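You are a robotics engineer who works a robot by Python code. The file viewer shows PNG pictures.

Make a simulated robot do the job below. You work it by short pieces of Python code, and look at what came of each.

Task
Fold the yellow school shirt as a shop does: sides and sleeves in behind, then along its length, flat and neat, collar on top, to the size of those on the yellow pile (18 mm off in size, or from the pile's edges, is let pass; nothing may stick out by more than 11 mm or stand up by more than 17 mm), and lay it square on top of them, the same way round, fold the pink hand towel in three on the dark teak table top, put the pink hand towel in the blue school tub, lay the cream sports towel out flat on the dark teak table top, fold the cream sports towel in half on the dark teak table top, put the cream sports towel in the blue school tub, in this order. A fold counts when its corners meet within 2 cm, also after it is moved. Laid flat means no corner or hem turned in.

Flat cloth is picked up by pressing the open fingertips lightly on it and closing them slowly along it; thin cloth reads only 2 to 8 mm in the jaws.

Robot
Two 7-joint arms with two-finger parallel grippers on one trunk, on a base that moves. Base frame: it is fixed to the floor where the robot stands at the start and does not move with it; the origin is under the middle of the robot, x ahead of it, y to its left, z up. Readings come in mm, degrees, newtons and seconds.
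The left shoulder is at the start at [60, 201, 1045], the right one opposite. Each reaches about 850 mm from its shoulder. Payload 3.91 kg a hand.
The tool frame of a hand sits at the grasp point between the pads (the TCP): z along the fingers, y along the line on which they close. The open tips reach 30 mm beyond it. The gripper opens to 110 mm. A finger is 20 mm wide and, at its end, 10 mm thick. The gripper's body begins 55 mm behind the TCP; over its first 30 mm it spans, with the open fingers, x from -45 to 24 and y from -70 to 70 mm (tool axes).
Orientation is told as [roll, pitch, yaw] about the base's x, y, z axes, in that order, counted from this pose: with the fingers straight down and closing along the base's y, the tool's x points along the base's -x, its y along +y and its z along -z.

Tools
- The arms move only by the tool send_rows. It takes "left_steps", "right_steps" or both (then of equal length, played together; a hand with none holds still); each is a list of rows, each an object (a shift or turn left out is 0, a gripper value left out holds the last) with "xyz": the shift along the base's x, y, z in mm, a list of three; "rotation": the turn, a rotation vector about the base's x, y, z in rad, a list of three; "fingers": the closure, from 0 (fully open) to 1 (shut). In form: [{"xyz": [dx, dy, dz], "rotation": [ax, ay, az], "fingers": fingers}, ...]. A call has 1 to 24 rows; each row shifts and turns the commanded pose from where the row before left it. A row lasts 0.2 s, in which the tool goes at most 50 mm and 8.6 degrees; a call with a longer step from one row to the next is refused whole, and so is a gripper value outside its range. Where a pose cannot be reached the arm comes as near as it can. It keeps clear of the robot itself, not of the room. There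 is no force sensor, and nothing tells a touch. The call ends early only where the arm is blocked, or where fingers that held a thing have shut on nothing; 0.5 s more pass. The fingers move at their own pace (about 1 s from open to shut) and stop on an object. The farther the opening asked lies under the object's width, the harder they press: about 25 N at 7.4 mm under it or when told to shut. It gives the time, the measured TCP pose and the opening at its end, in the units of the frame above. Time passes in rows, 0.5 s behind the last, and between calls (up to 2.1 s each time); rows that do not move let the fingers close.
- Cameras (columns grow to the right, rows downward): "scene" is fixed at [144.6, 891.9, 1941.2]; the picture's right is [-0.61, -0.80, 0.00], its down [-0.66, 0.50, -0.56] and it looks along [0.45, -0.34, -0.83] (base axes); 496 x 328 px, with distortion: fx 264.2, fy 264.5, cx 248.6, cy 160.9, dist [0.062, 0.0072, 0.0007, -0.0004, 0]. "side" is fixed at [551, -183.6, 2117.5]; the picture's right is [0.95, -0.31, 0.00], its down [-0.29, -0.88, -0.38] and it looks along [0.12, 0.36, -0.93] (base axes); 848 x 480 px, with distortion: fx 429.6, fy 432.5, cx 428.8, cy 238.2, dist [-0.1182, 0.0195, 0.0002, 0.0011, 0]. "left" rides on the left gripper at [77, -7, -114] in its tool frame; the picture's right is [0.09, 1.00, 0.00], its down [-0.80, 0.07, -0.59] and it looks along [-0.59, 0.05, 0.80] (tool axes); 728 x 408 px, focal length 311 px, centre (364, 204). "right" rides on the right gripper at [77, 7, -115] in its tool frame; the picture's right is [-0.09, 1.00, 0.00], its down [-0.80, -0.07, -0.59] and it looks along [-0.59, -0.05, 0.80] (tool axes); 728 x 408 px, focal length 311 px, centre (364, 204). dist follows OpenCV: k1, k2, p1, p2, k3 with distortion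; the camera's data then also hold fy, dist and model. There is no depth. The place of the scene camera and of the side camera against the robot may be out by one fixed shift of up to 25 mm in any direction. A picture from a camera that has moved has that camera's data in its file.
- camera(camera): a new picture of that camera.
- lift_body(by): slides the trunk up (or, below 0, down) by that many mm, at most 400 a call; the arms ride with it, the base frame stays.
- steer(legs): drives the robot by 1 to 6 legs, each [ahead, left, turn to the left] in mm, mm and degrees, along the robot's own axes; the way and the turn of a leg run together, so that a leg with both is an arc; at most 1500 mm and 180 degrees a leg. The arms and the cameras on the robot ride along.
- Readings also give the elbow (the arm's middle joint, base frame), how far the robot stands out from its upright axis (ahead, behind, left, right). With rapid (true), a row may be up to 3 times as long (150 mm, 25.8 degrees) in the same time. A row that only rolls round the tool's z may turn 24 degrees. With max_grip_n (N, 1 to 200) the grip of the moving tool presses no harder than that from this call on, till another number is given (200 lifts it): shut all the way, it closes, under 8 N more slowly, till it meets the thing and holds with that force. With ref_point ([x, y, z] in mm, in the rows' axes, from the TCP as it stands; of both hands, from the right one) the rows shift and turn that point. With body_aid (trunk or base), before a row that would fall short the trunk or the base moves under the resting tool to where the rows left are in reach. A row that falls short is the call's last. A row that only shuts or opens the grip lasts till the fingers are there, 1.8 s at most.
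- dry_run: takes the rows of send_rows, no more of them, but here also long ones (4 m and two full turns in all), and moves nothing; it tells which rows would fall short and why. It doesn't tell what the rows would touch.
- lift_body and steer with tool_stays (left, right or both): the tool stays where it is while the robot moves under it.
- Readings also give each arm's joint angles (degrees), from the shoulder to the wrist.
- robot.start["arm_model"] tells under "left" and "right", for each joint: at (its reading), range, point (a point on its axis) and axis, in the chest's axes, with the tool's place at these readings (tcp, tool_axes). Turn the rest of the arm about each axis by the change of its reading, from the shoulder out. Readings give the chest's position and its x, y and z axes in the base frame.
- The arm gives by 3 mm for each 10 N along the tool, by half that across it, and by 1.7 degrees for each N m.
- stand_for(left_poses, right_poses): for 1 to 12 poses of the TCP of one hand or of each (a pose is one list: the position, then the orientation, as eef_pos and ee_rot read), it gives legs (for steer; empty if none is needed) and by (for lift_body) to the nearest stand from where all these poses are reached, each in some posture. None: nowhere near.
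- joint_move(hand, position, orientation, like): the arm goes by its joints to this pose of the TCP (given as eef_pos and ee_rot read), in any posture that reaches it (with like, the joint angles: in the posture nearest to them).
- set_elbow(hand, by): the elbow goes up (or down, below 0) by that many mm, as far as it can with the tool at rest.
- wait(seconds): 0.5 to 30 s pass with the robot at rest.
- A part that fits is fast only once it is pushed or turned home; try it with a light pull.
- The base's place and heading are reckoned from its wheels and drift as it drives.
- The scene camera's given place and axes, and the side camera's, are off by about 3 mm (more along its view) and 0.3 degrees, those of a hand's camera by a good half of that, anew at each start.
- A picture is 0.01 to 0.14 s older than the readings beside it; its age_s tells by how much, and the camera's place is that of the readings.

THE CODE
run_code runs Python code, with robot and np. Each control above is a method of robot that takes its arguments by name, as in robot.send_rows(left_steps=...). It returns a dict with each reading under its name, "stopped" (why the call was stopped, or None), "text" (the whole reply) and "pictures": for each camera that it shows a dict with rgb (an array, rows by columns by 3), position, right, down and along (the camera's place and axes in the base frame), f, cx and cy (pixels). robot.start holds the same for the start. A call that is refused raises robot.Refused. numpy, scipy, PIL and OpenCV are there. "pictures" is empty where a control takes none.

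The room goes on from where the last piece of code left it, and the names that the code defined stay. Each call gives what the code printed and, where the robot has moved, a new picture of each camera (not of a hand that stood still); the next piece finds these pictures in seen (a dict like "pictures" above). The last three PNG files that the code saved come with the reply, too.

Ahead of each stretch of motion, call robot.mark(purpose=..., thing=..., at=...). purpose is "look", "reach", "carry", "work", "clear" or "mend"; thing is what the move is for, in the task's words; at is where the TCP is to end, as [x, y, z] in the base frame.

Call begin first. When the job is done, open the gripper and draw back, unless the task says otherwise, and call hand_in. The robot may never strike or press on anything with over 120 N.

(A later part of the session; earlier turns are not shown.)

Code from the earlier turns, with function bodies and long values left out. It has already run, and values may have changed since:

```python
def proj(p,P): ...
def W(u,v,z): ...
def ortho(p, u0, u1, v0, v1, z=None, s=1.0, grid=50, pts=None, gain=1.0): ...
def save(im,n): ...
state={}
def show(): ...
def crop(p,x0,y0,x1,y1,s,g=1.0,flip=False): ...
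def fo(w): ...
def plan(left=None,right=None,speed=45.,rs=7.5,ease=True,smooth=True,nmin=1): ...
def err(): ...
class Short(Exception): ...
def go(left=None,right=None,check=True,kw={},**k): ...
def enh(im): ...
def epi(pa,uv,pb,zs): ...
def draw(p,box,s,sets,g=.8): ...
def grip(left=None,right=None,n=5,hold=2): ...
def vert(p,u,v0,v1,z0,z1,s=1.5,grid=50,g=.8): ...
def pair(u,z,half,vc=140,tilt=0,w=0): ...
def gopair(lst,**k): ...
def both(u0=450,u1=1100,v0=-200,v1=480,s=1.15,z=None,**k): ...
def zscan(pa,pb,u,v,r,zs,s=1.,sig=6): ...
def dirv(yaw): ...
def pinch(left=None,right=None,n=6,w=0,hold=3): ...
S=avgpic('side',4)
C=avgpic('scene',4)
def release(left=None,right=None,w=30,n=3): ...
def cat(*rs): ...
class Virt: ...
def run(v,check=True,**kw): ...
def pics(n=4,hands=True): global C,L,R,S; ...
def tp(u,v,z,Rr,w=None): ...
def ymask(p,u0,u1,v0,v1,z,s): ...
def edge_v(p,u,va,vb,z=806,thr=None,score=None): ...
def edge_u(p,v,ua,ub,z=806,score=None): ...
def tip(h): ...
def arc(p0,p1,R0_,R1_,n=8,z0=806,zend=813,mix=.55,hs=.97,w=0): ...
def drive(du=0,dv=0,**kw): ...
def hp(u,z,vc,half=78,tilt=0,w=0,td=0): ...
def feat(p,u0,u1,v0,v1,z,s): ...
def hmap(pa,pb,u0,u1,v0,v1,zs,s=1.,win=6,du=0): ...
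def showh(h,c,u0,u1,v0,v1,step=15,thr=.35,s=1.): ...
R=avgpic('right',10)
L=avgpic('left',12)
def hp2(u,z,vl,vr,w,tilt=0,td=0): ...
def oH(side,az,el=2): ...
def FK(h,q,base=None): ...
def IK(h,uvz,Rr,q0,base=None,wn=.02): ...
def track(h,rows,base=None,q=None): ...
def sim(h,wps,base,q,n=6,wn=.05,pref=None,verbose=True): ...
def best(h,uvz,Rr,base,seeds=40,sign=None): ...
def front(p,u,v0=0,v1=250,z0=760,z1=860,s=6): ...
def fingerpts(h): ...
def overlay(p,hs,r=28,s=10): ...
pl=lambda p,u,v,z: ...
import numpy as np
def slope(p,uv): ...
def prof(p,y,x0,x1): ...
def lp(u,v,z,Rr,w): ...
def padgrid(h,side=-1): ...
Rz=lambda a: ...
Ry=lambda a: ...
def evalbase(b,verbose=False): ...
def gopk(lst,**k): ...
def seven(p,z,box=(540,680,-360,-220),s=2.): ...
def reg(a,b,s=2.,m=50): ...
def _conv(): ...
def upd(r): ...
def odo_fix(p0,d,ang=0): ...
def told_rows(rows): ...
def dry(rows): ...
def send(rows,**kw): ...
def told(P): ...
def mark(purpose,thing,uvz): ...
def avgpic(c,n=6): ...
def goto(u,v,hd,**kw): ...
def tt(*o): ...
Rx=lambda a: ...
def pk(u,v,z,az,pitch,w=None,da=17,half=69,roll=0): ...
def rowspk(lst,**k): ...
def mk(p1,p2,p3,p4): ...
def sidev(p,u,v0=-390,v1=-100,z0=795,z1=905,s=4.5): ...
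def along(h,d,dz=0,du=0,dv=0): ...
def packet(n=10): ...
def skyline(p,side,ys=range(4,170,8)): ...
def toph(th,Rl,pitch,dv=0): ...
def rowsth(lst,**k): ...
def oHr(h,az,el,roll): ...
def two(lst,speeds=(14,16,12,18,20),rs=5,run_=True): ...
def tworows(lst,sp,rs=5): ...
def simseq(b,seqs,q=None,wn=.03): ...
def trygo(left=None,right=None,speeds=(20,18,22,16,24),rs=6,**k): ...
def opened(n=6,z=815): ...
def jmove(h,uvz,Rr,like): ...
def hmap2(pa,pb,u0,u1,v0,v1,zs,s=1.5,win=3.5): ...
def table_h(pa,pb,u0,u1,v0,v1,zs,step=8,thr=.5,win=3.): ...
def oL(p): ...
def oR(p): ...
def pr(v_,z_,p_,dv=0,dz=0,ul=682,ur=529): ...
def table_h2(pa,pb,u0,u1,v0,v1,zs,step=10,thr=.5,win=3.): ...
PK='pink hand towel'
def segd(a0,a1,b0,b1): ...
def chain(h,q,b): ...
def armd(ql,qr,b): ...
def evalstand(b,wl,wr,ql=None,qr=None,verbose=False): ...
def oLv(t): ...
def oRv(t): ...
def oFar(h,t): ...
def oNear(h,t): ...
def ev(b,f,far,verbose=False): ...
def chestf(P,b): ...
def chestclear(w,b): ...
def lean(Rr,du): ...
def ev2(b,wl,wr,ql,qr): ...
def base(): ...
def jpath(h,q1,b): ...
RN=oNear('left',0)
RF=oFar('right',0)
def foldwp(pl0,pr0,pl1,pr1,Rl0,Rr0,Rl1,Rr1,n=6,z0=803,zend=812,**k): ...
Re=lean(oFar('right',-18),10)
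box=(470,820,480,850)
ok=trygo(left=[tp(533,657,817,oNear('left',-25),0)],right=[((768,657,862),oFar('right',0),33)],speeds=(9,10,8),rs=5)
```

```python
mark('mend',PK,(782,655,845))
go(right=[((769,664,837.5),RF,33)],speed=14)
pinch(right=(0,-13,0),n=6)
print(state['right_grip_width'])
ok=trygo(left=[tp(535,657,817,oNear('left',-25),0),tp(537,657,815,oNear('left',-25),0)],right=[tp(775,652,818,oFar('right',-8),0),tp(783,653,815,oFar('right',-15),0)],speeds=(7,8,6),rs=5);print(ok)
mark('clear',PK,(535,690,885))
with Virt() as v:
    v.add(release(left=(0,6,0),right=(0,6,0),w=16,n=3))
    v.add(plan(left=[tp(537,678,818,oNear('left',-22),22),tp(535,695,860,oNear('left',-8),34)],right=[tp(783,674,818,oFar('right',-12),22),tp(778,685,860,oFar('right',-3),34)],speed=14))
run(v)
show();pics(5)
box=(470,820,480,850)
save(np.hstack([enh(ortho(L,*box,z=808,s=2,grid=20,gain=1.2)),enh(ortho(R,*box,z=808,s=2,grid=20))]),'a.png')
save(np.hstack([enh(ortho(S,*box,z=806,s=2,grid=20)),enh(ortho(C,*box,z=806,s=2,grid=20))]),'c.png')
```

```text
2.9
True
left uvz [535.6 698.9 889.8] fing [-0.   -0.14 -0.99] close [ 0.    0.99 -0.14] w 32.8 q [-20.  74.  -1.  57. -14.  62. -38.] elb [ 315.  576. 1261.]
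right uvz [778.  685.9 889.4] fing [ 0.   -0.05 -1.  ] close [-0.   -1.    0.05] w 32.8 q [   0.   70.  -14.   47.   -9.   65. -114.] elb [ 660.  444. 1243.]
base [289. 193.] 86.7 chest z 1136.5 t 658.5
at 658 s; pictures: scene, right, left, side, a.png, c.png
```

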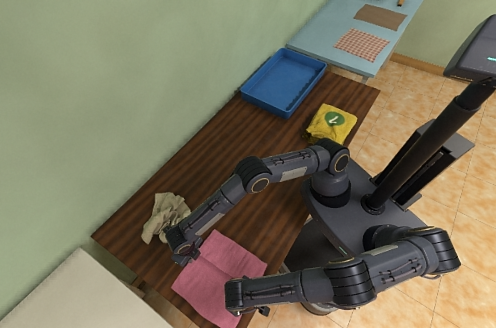

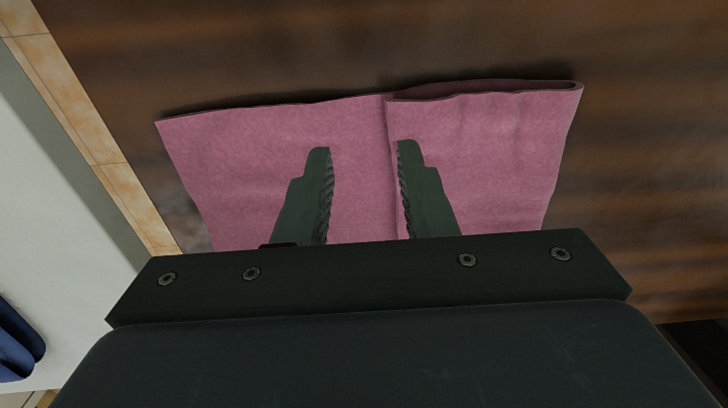

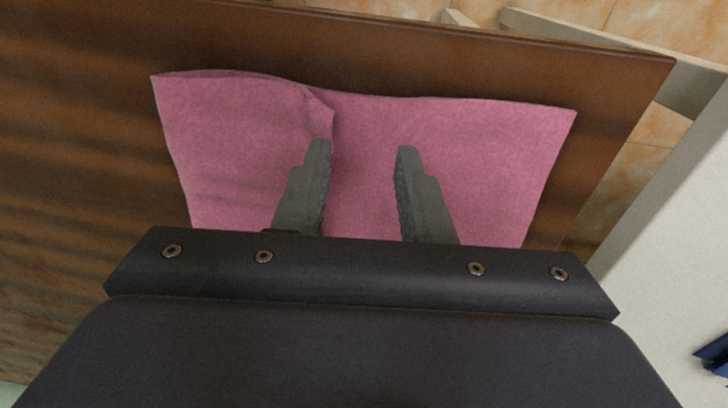

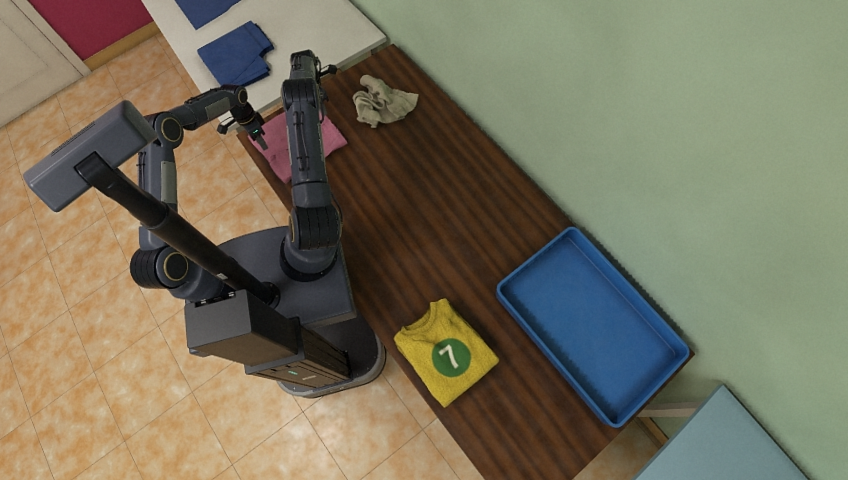

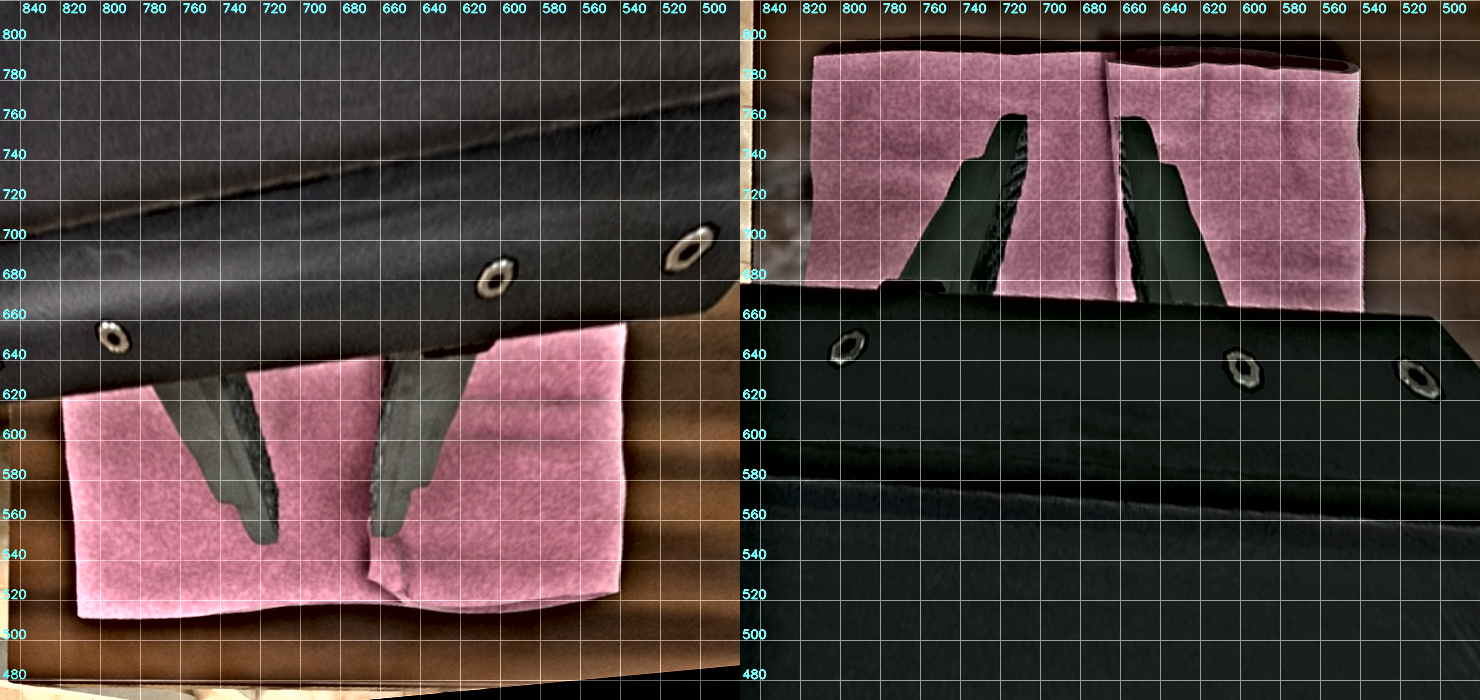

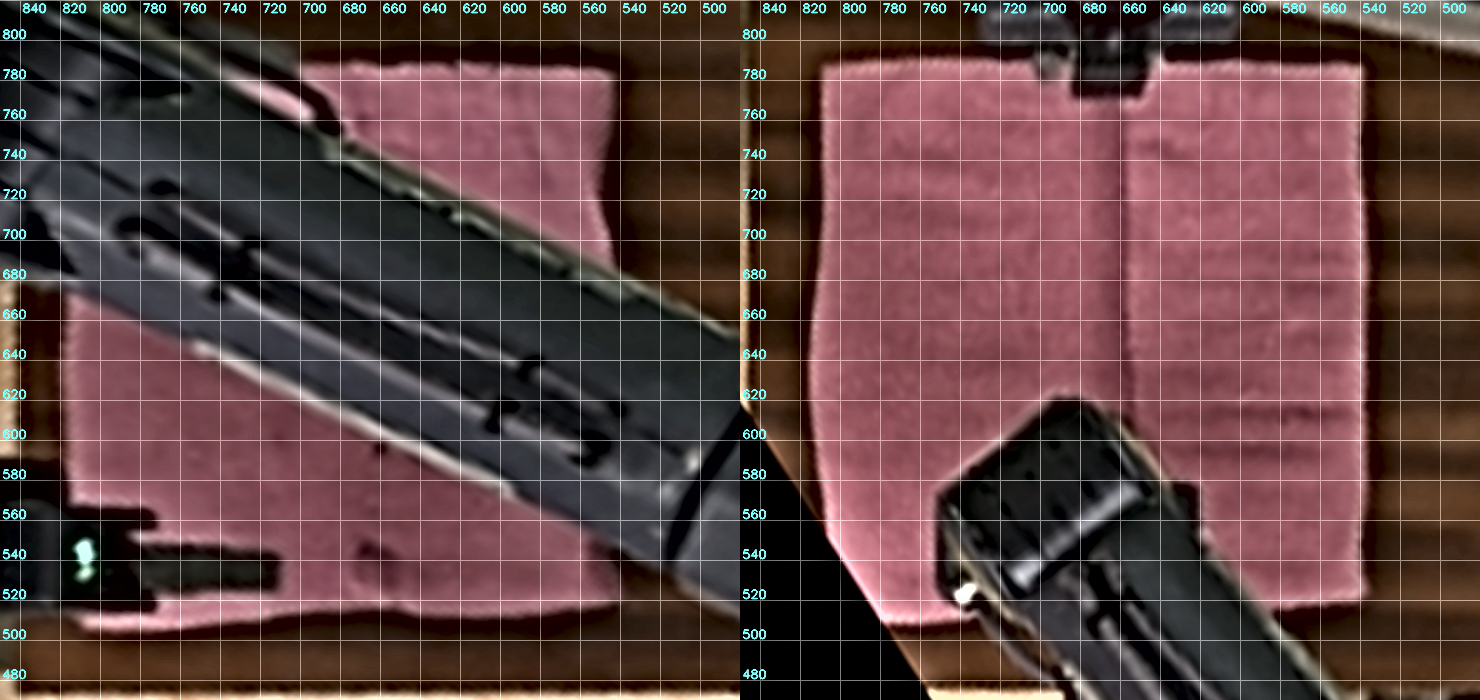

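```python
save(np.hstack([enh(crop(L,270,70,380,160,7,.6)),enh(crop(S,255,135,288,162,630/27,.7))]),'b.png')
print(tt((L,(333,110)),(S,proj(S,W(535,673,806)))))
```

```text
(array([532.2, 667.1, 811.7]), [2.7, 2.7])
at 658 s; pictures: b.png
```

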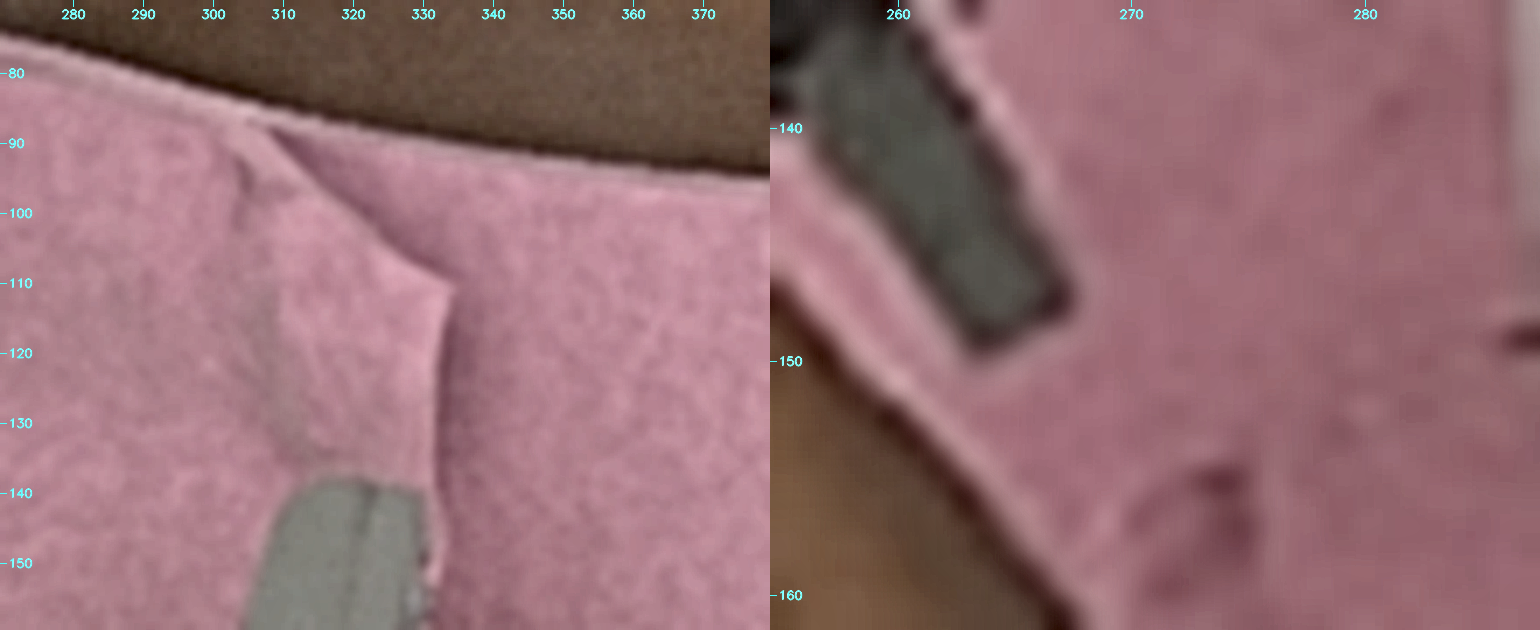

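```python
mark('work',PK,(527,686,840))
go(left=[((534,676,856),RN,34),((533,676,840),RN,34),((526,689,839.5),RN,34),((524,712,880),RN,36)],speed=13,smooth=False)
pics(4);La=L
save(enh(crop(L,240,50,400,160,7,.6)),'b.png')
mark('reach',PK,(524,800,880))
r=drive(8,82);print(r.get('stopped'))
go(left=[((524,803,878),RN,38)],right=[((778,805,878),RF,38)],speed=25)
show();pics(5)
save(np.hstack([enh(ortho(L,480,590,640,860,z=805,s=3.4,grid=10,gain=1.2)),enh(ortho(R,720,830,640,860,z=805,s=3.4,grid=10))]),'a.png')
save(np.hstack([enh(ortho(S,480,590,640,860,z=805,s=3.4,grid=10)),enh(ortho(C,720,830,640,860,z=805,s=3.4,grid=10))]),'c.png')
```

```text
None
left uvz [523.9 801.5 878.6] fing [ 0.  0. -1.] close [0. 1. 0.] w 35.8 q [-21.  72.  -5.  64. -18.  52. -36.] elb [ 320.  655. 1275.]
right uvz [777.6 803.6 877.8] fing [-0. -0. -1.] close [-0. -1.  0.] w 36.7 q [   0.   76.  -13.   38.   -8.   66. -113.] elb [ 664.  540. 1213.]
base [297. 271.] 86.2 chest z 1136.5 t 663.6
at 664 s; pictures: scene, right, left, side, b.png, a.png, c.png
```

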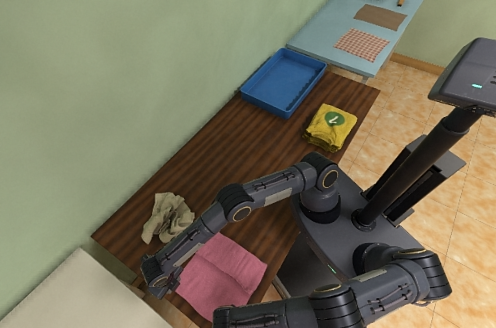

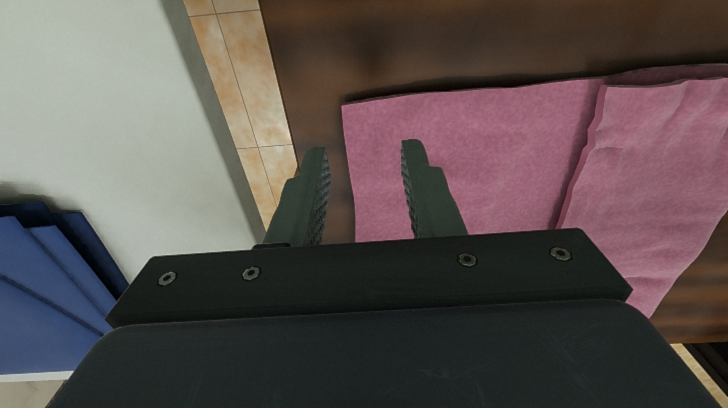

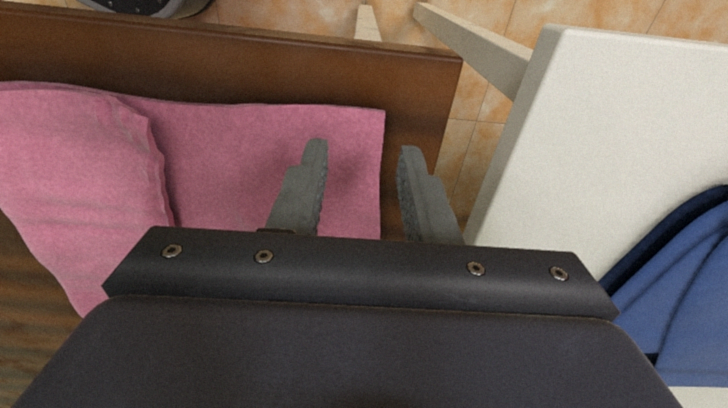

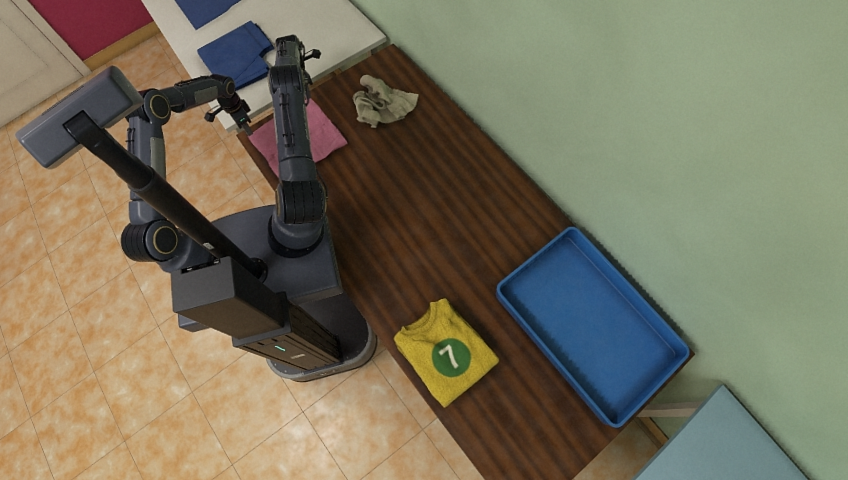

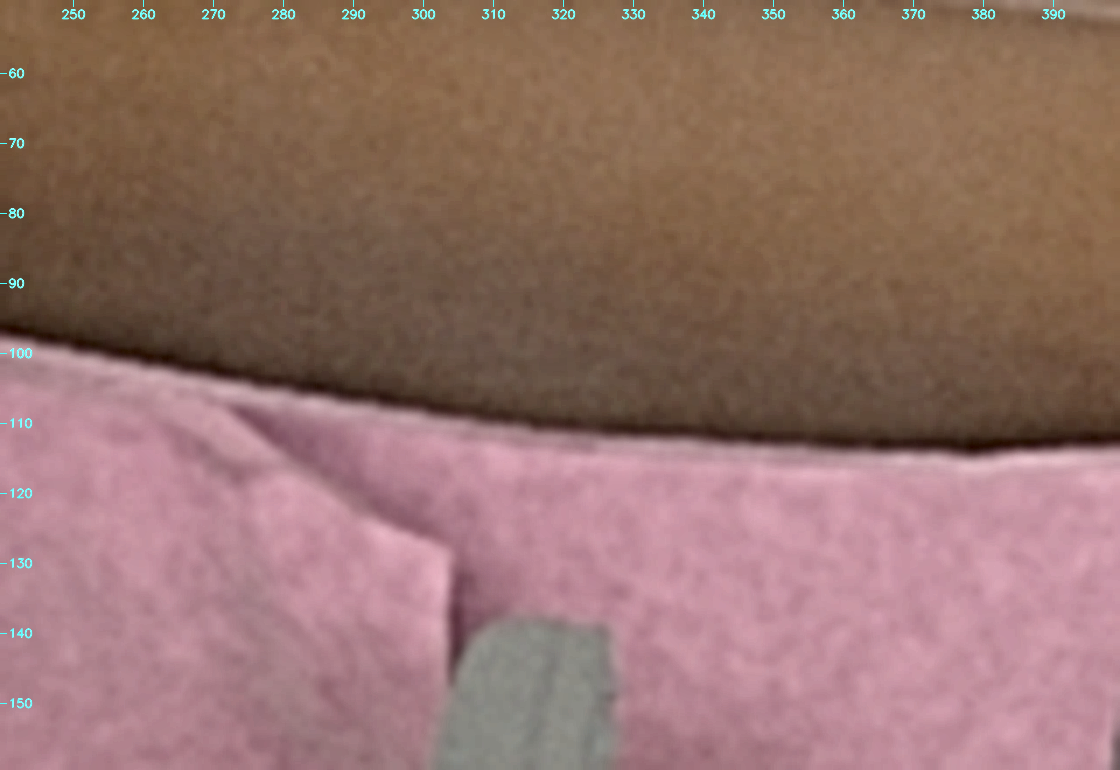

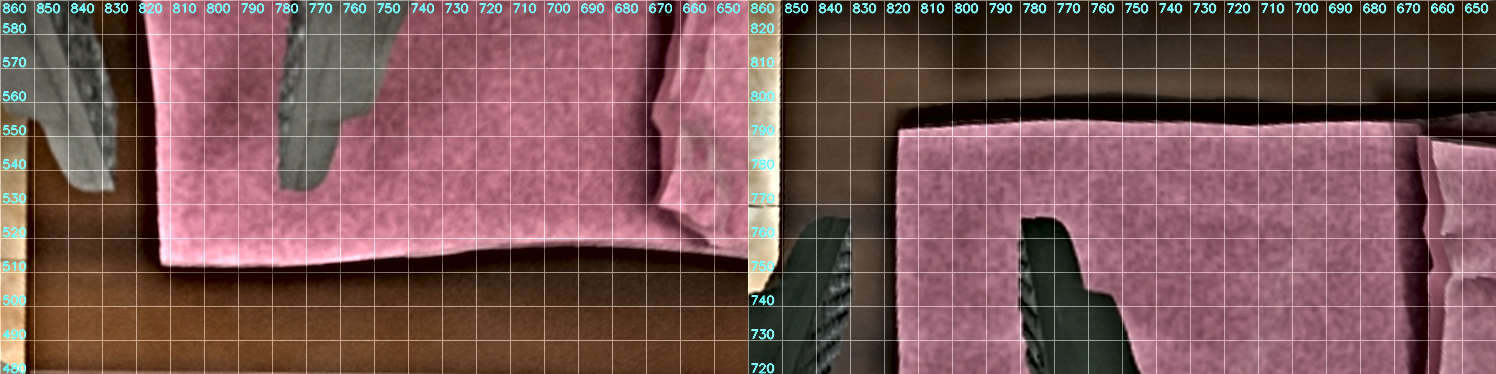

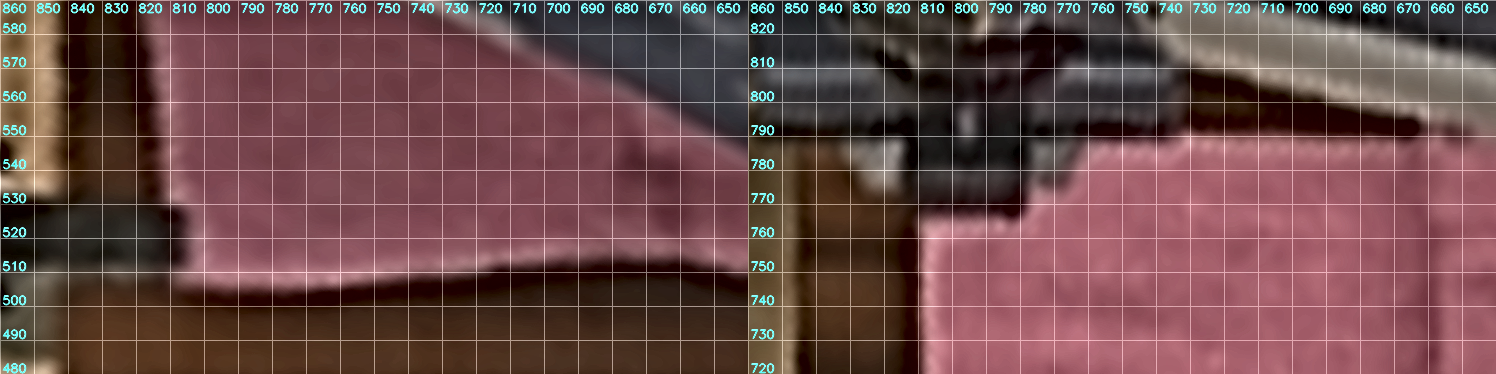

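```python
print(tt((La,(303.5,128)),(L,(148,119))))
mark('reach',PK,(524,788,832))
go(left=[((524,805,832.3),RN,37)],right=[((780,808,832.3),RF,37)],speed=16)
pinch(left=(0,-15.5,0),right=(0,-15.5,0),n=8)
print(state['left_grip_width'],state['right_grip_width'])
mark('work',PK,(527,775,862))
go(left=[((527,775,862),oNear('left',4),0)],right=[((777,778,862),oFar('right',4),0)],speed=13)
show();pics(4)
save(np.hstack([enh(crop(L,260,60,480,240,3.4,.6)),enh(crop(R,250,60,470,240,3.4,.6))]),'b.png')
```

```text
(array([525.4, 673.3, 815. ]), [0.7, 0.7])
3.2 8.5
left uvz [527.5 773.1 863.1] fing [-0.    0.06 -1.  ] close [0.   1.   0.06] w 2.1 q [-26.  72.  -8.  72. -20.  44. -29.] elb [ 337.  636. 1285.]
right uvz [776.9 776.8 861.8] fing [-0.    0.06 -1.  ] close [-0.   -1.   -0.06] w 4.3 q [   1.   70.  -12.   54.   -8.   52. -114.] elb [ 676.  524. 1244.]
base [298. 271.] 86.2 chest z 1136.5 t 668.8
at 671 s; pictures: scene, right, left, side, b.png
```

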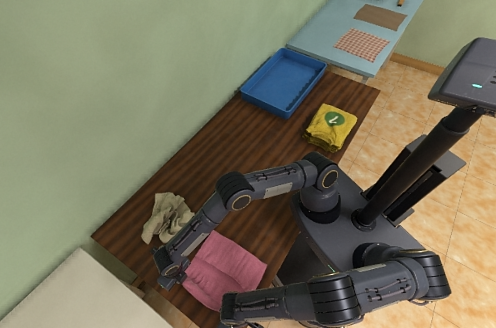

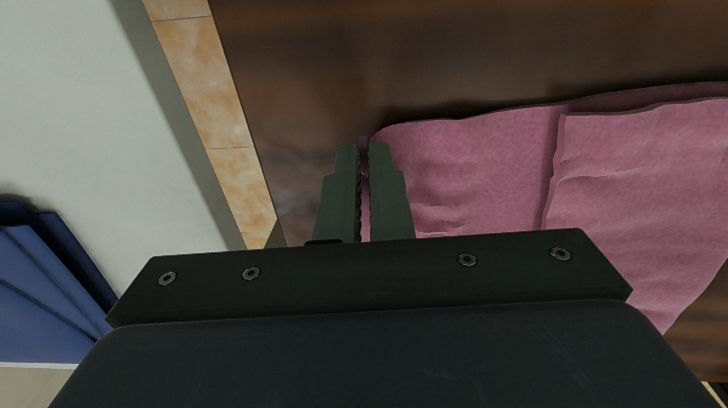

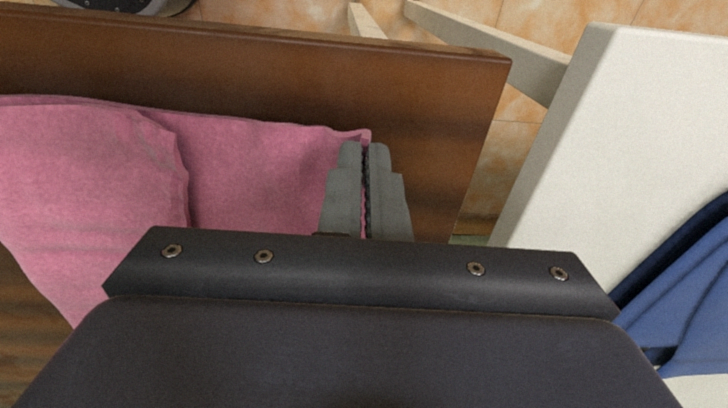

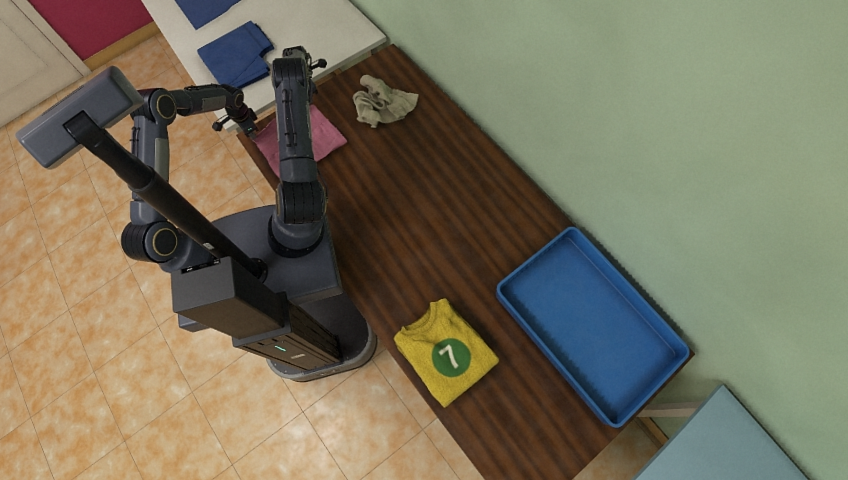

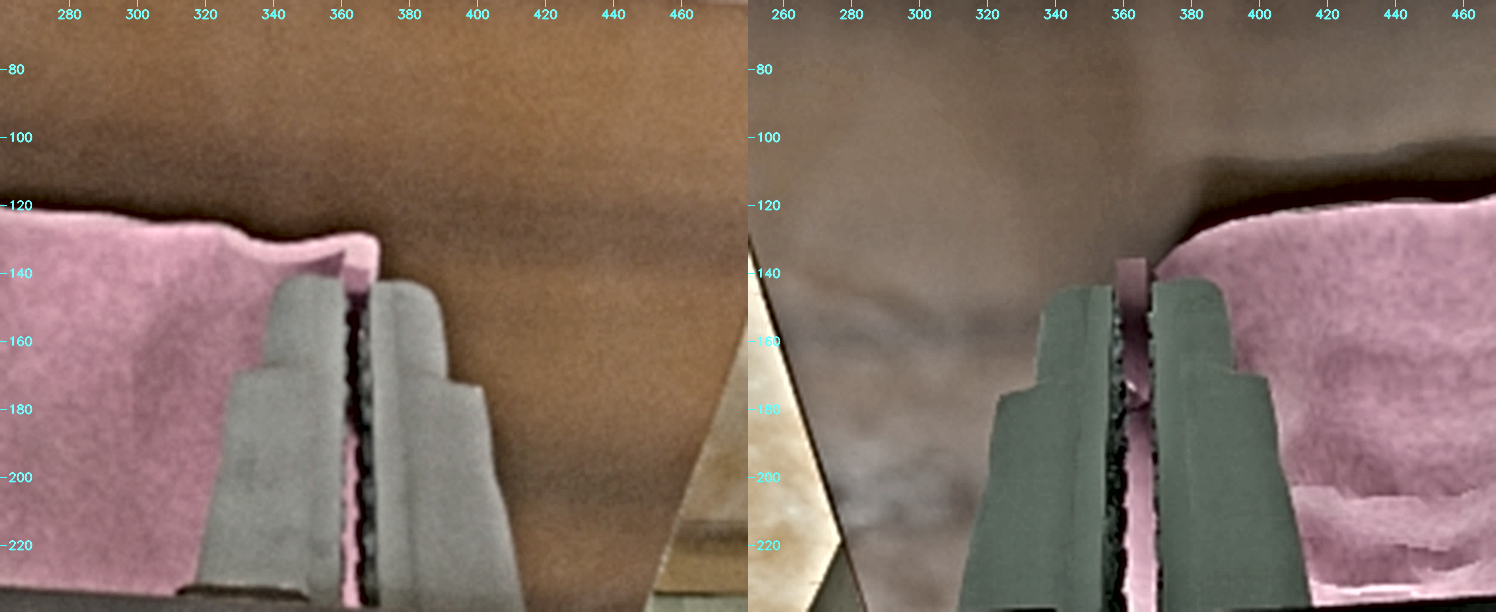

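```python
pts=[(745,865,8,530,775),(700,895,12,531,775),(655,897,15,531,775),(610,872,19,531,776),(572,843,22,530,778),(548,824,22,529,780)]
wl=[tp(a[3],a[0],a[1],oNear('left',a[2]),0) for a in pts];wr=[tp(a[4],a[0],a[1],oFar('right',a[2]),0) for a in pts]
mark('work',PK,wl[-1][0])
ok=trygo(left=wl,right=wr,speeds=(17,15,19),rs=6);print(ok)
show();pics(5)
box=(480,820,490,720)
save(np.hstack([enh(ortho(L,480,640,490,720,z=812,s=3.2,grid=10,gain=1.2)),enh(ortho(R,660,820,490,720,z=812,s=3.2,grid=10))]),'a.png')
save(np.hstack([enh(ortho(S,*box,z=812,s=2.5,grid=20)),enh(ortho(C,*box,z=812,s=2.5,grid=20))]),'c.png')
```

```text
True
left uvz [529.8 534.7 853. ] fing [-0.    0.37 -0.93] close [0.   0.93 0.37] w 2.1 q [-74.  75. -22. 103. -23.  22.  17.] elb [ 417.  384. 1326.]
right uvz [778.8 535.1 852.1] fing [ 0.    0.37 -0.93] close [-0.   -0.93 -0.37] w 4.2 q [  35.   41.    3.  115.  -14.    1. -135.] elb [ 771.  337. 1331.]
base [297. 271.] 86.2 chest z 1136.5 t 675.2
at 675 s; pictures: scene, right, left, side, a.png, c.png
```

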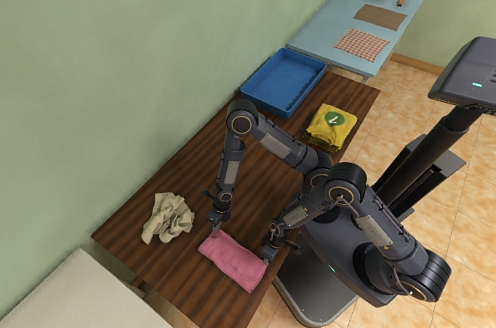

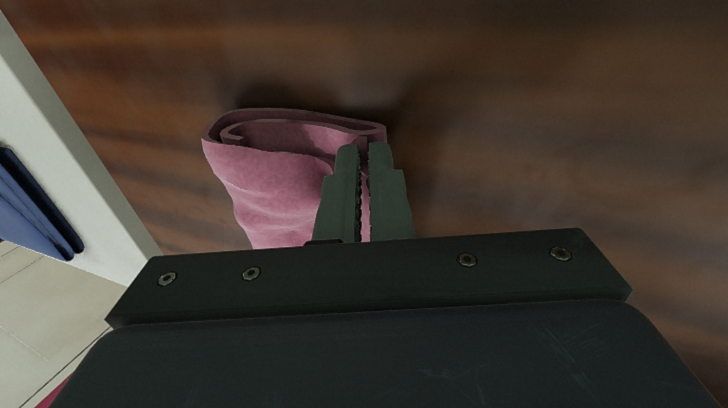

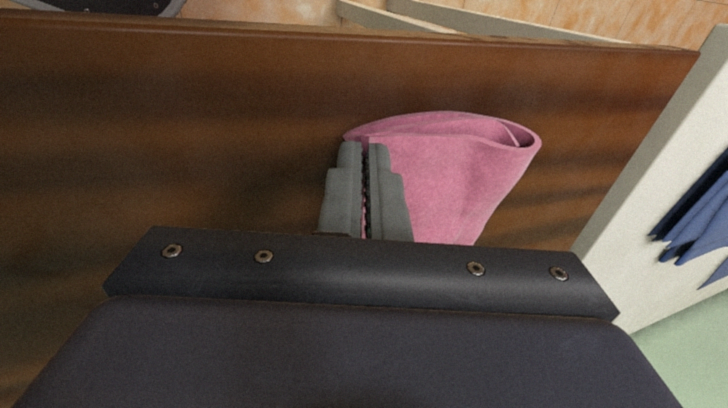

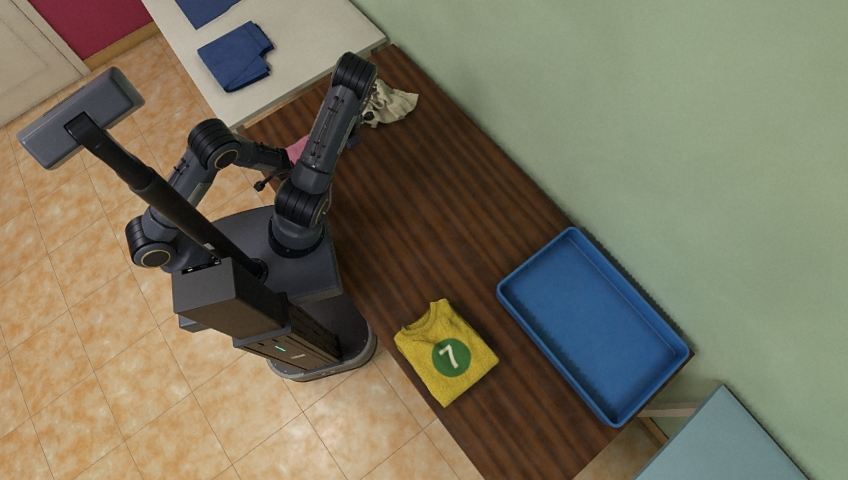

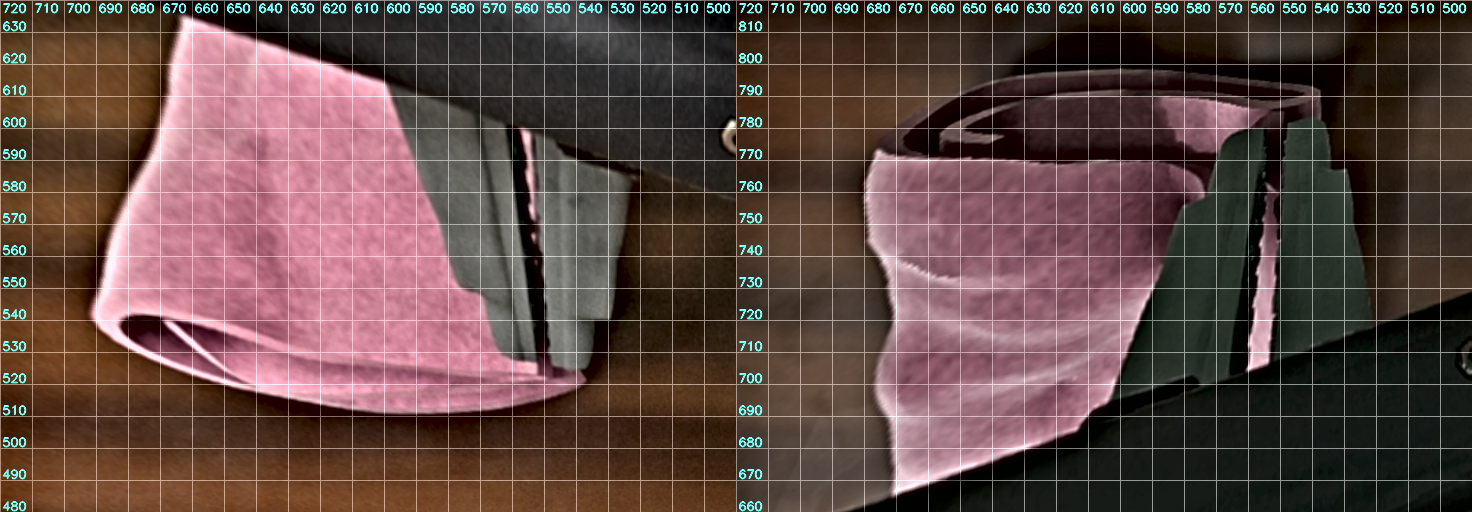

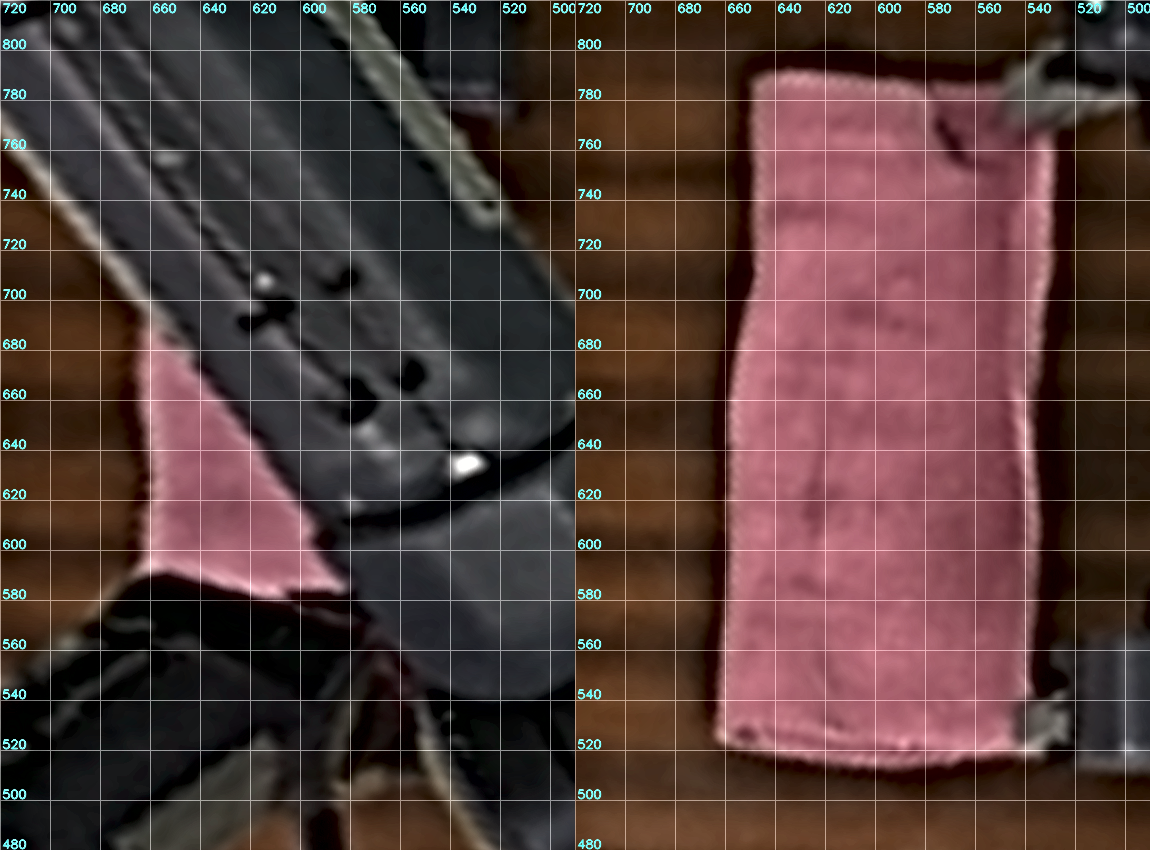

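```python
save(enh(crop(R,185,85,405,250,6.5,.55)),'a.png')
save(enh(crop(L,330,90,560,250,6.2,.55)),'b.png')
save(enh(crop(C,190,215,285,300,12,.7)),'c.png')
```

```text
at 675 s; pictures: a.png, b.png, c.png
```

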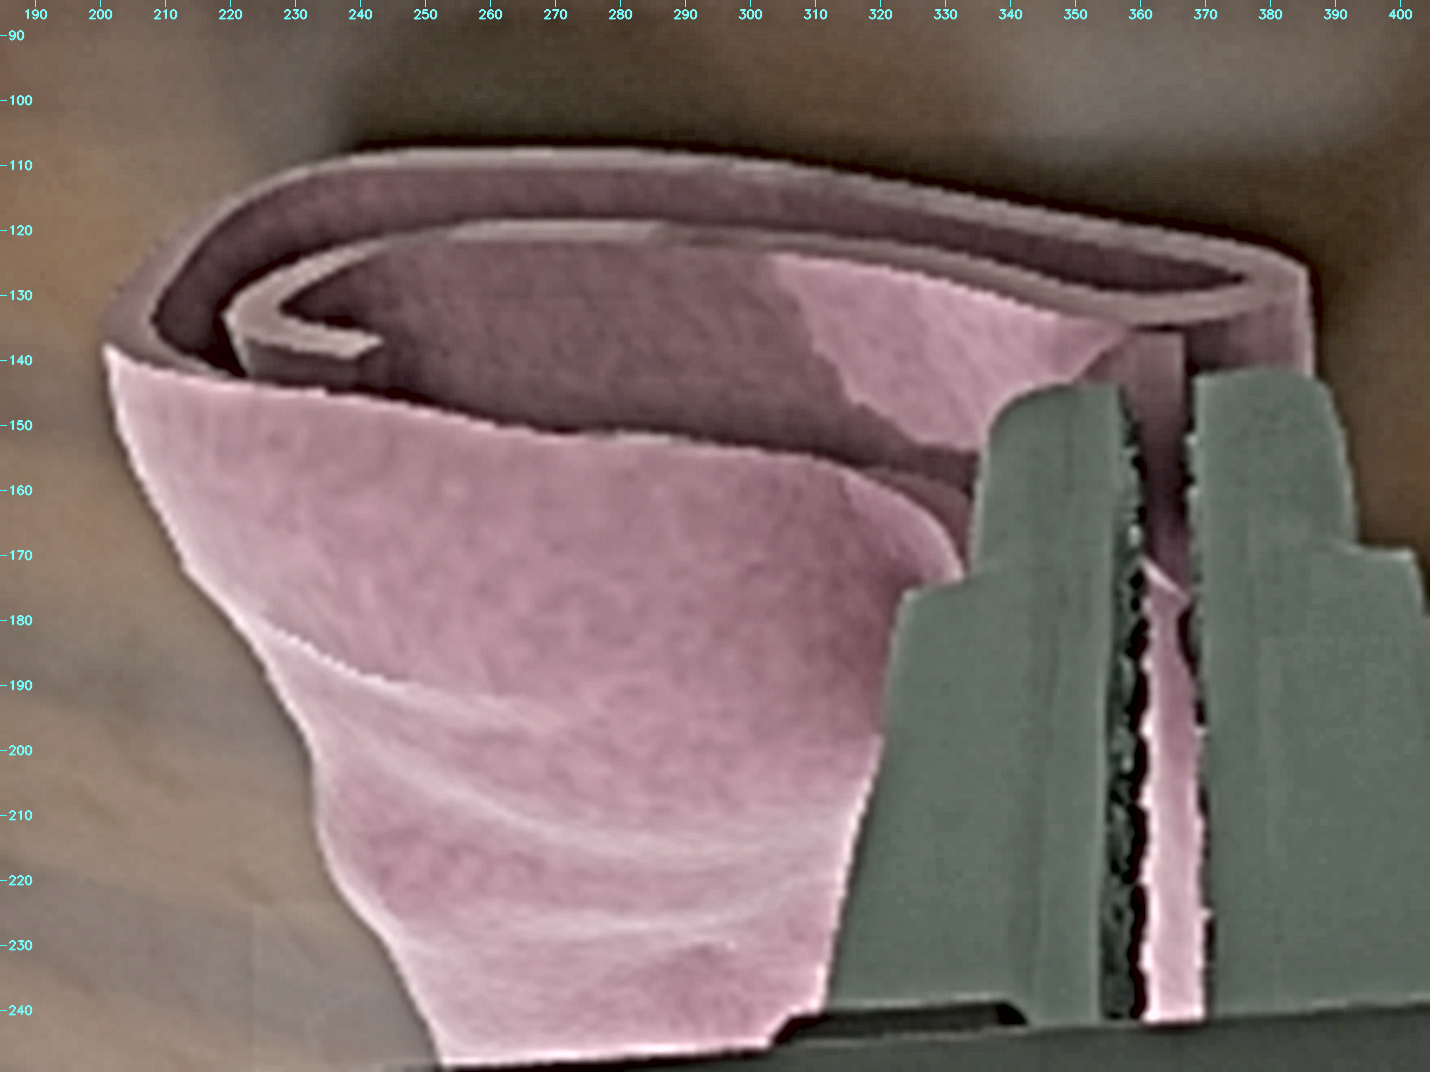

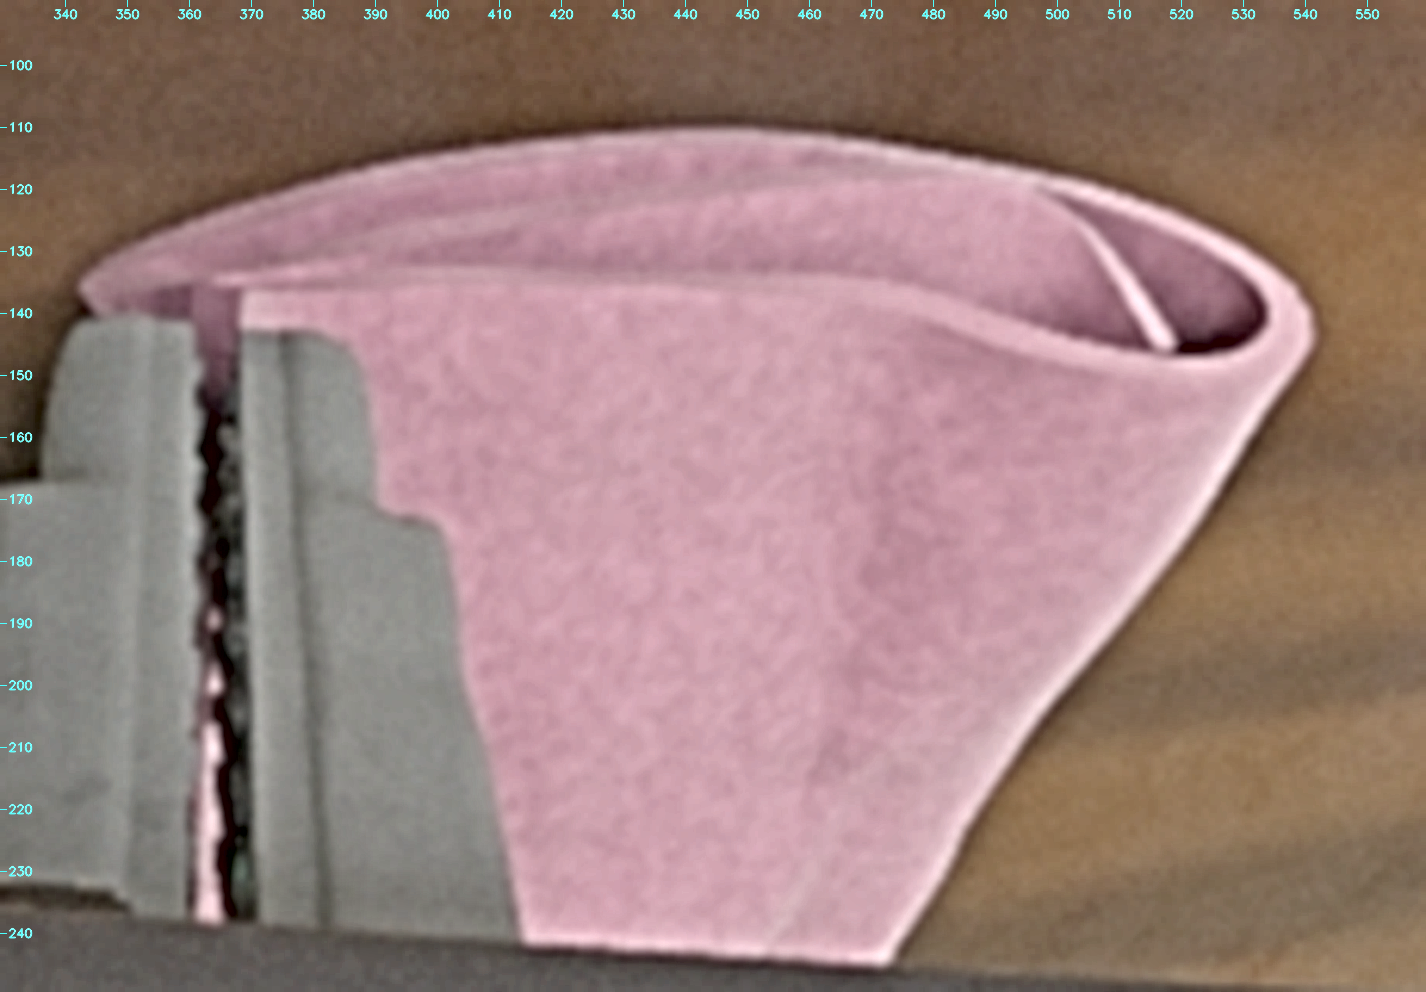

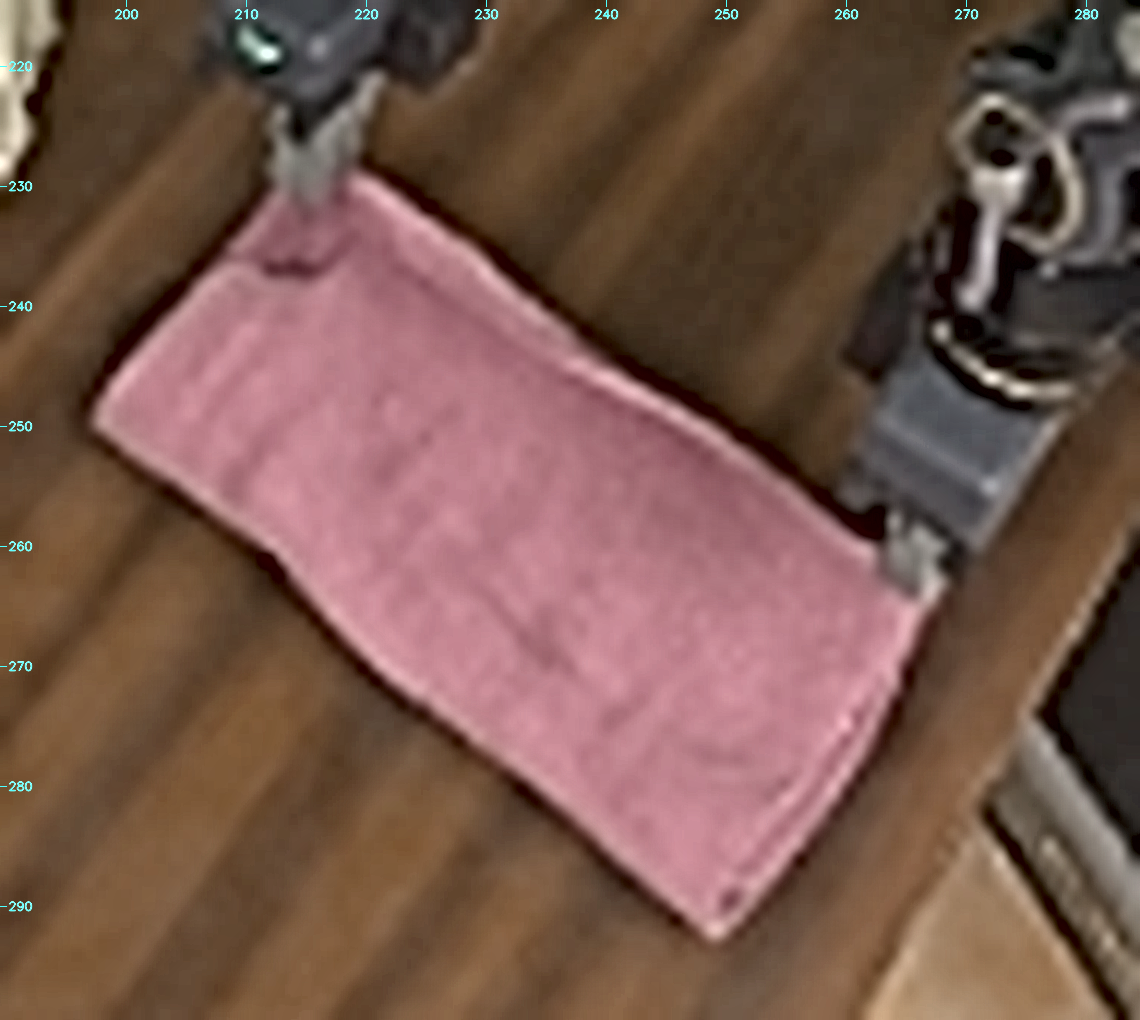

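```python
mark('mend',PK,(529,580,895))
pts=[(570,846,22,529,780),(598,868,22,528,781)]
wl=[tp(a[3],a[0]-6,a[1]-4,oNear('left',a[2]),0) for a in pts];wr=[tp(a[4],a[0],a[1],oFar('right',a[2]),0) for a in pts]
ok=trygo(left=wl,right=wr,speeds=(13,15,11),rs=6);print(ok)
show();pics(5)
save(enh(crop(R,185,65,445,250,5.5,.55)),'a.png')
save(enh(crop(L,290,70,540,250,5.7,.55)),'b.png')
box=(480,820,490,720)
save(np.hstack([enh(ortho(R,660,820,490,720,z=808,s=2.5*340/160/2,grid=10))[:0] if False else enh(ortho(S,*box,z=812,s=2.5,grid=20)),enh(ortho(C,*box,z=812,s=2.5,grid=20))]),'c.png')
```

```text
True
left uvz [529.3 579.1 893.2] fing [-0.    0.37 -0.93] close [0.   0.93 0.37] w 2.1 q [-68.  68. -23. 103. -25.  26.  10.] elb [ 394.  423. 1355.]
right uvz [780.6 584.5 895.9] fing [ 0.    0.37 -0.93] close [-0.   -0.93 -0.37] w 4.2 q [  25.   38.    0.  110.   -9.   10. -133.] elb [ 740.  356. 1358.]
base [297. 271.] 86.2 chest z 1135.9 t 677.1
at 677 s; pictures: scene, right, left, side, a.png, b.png, c.png
```

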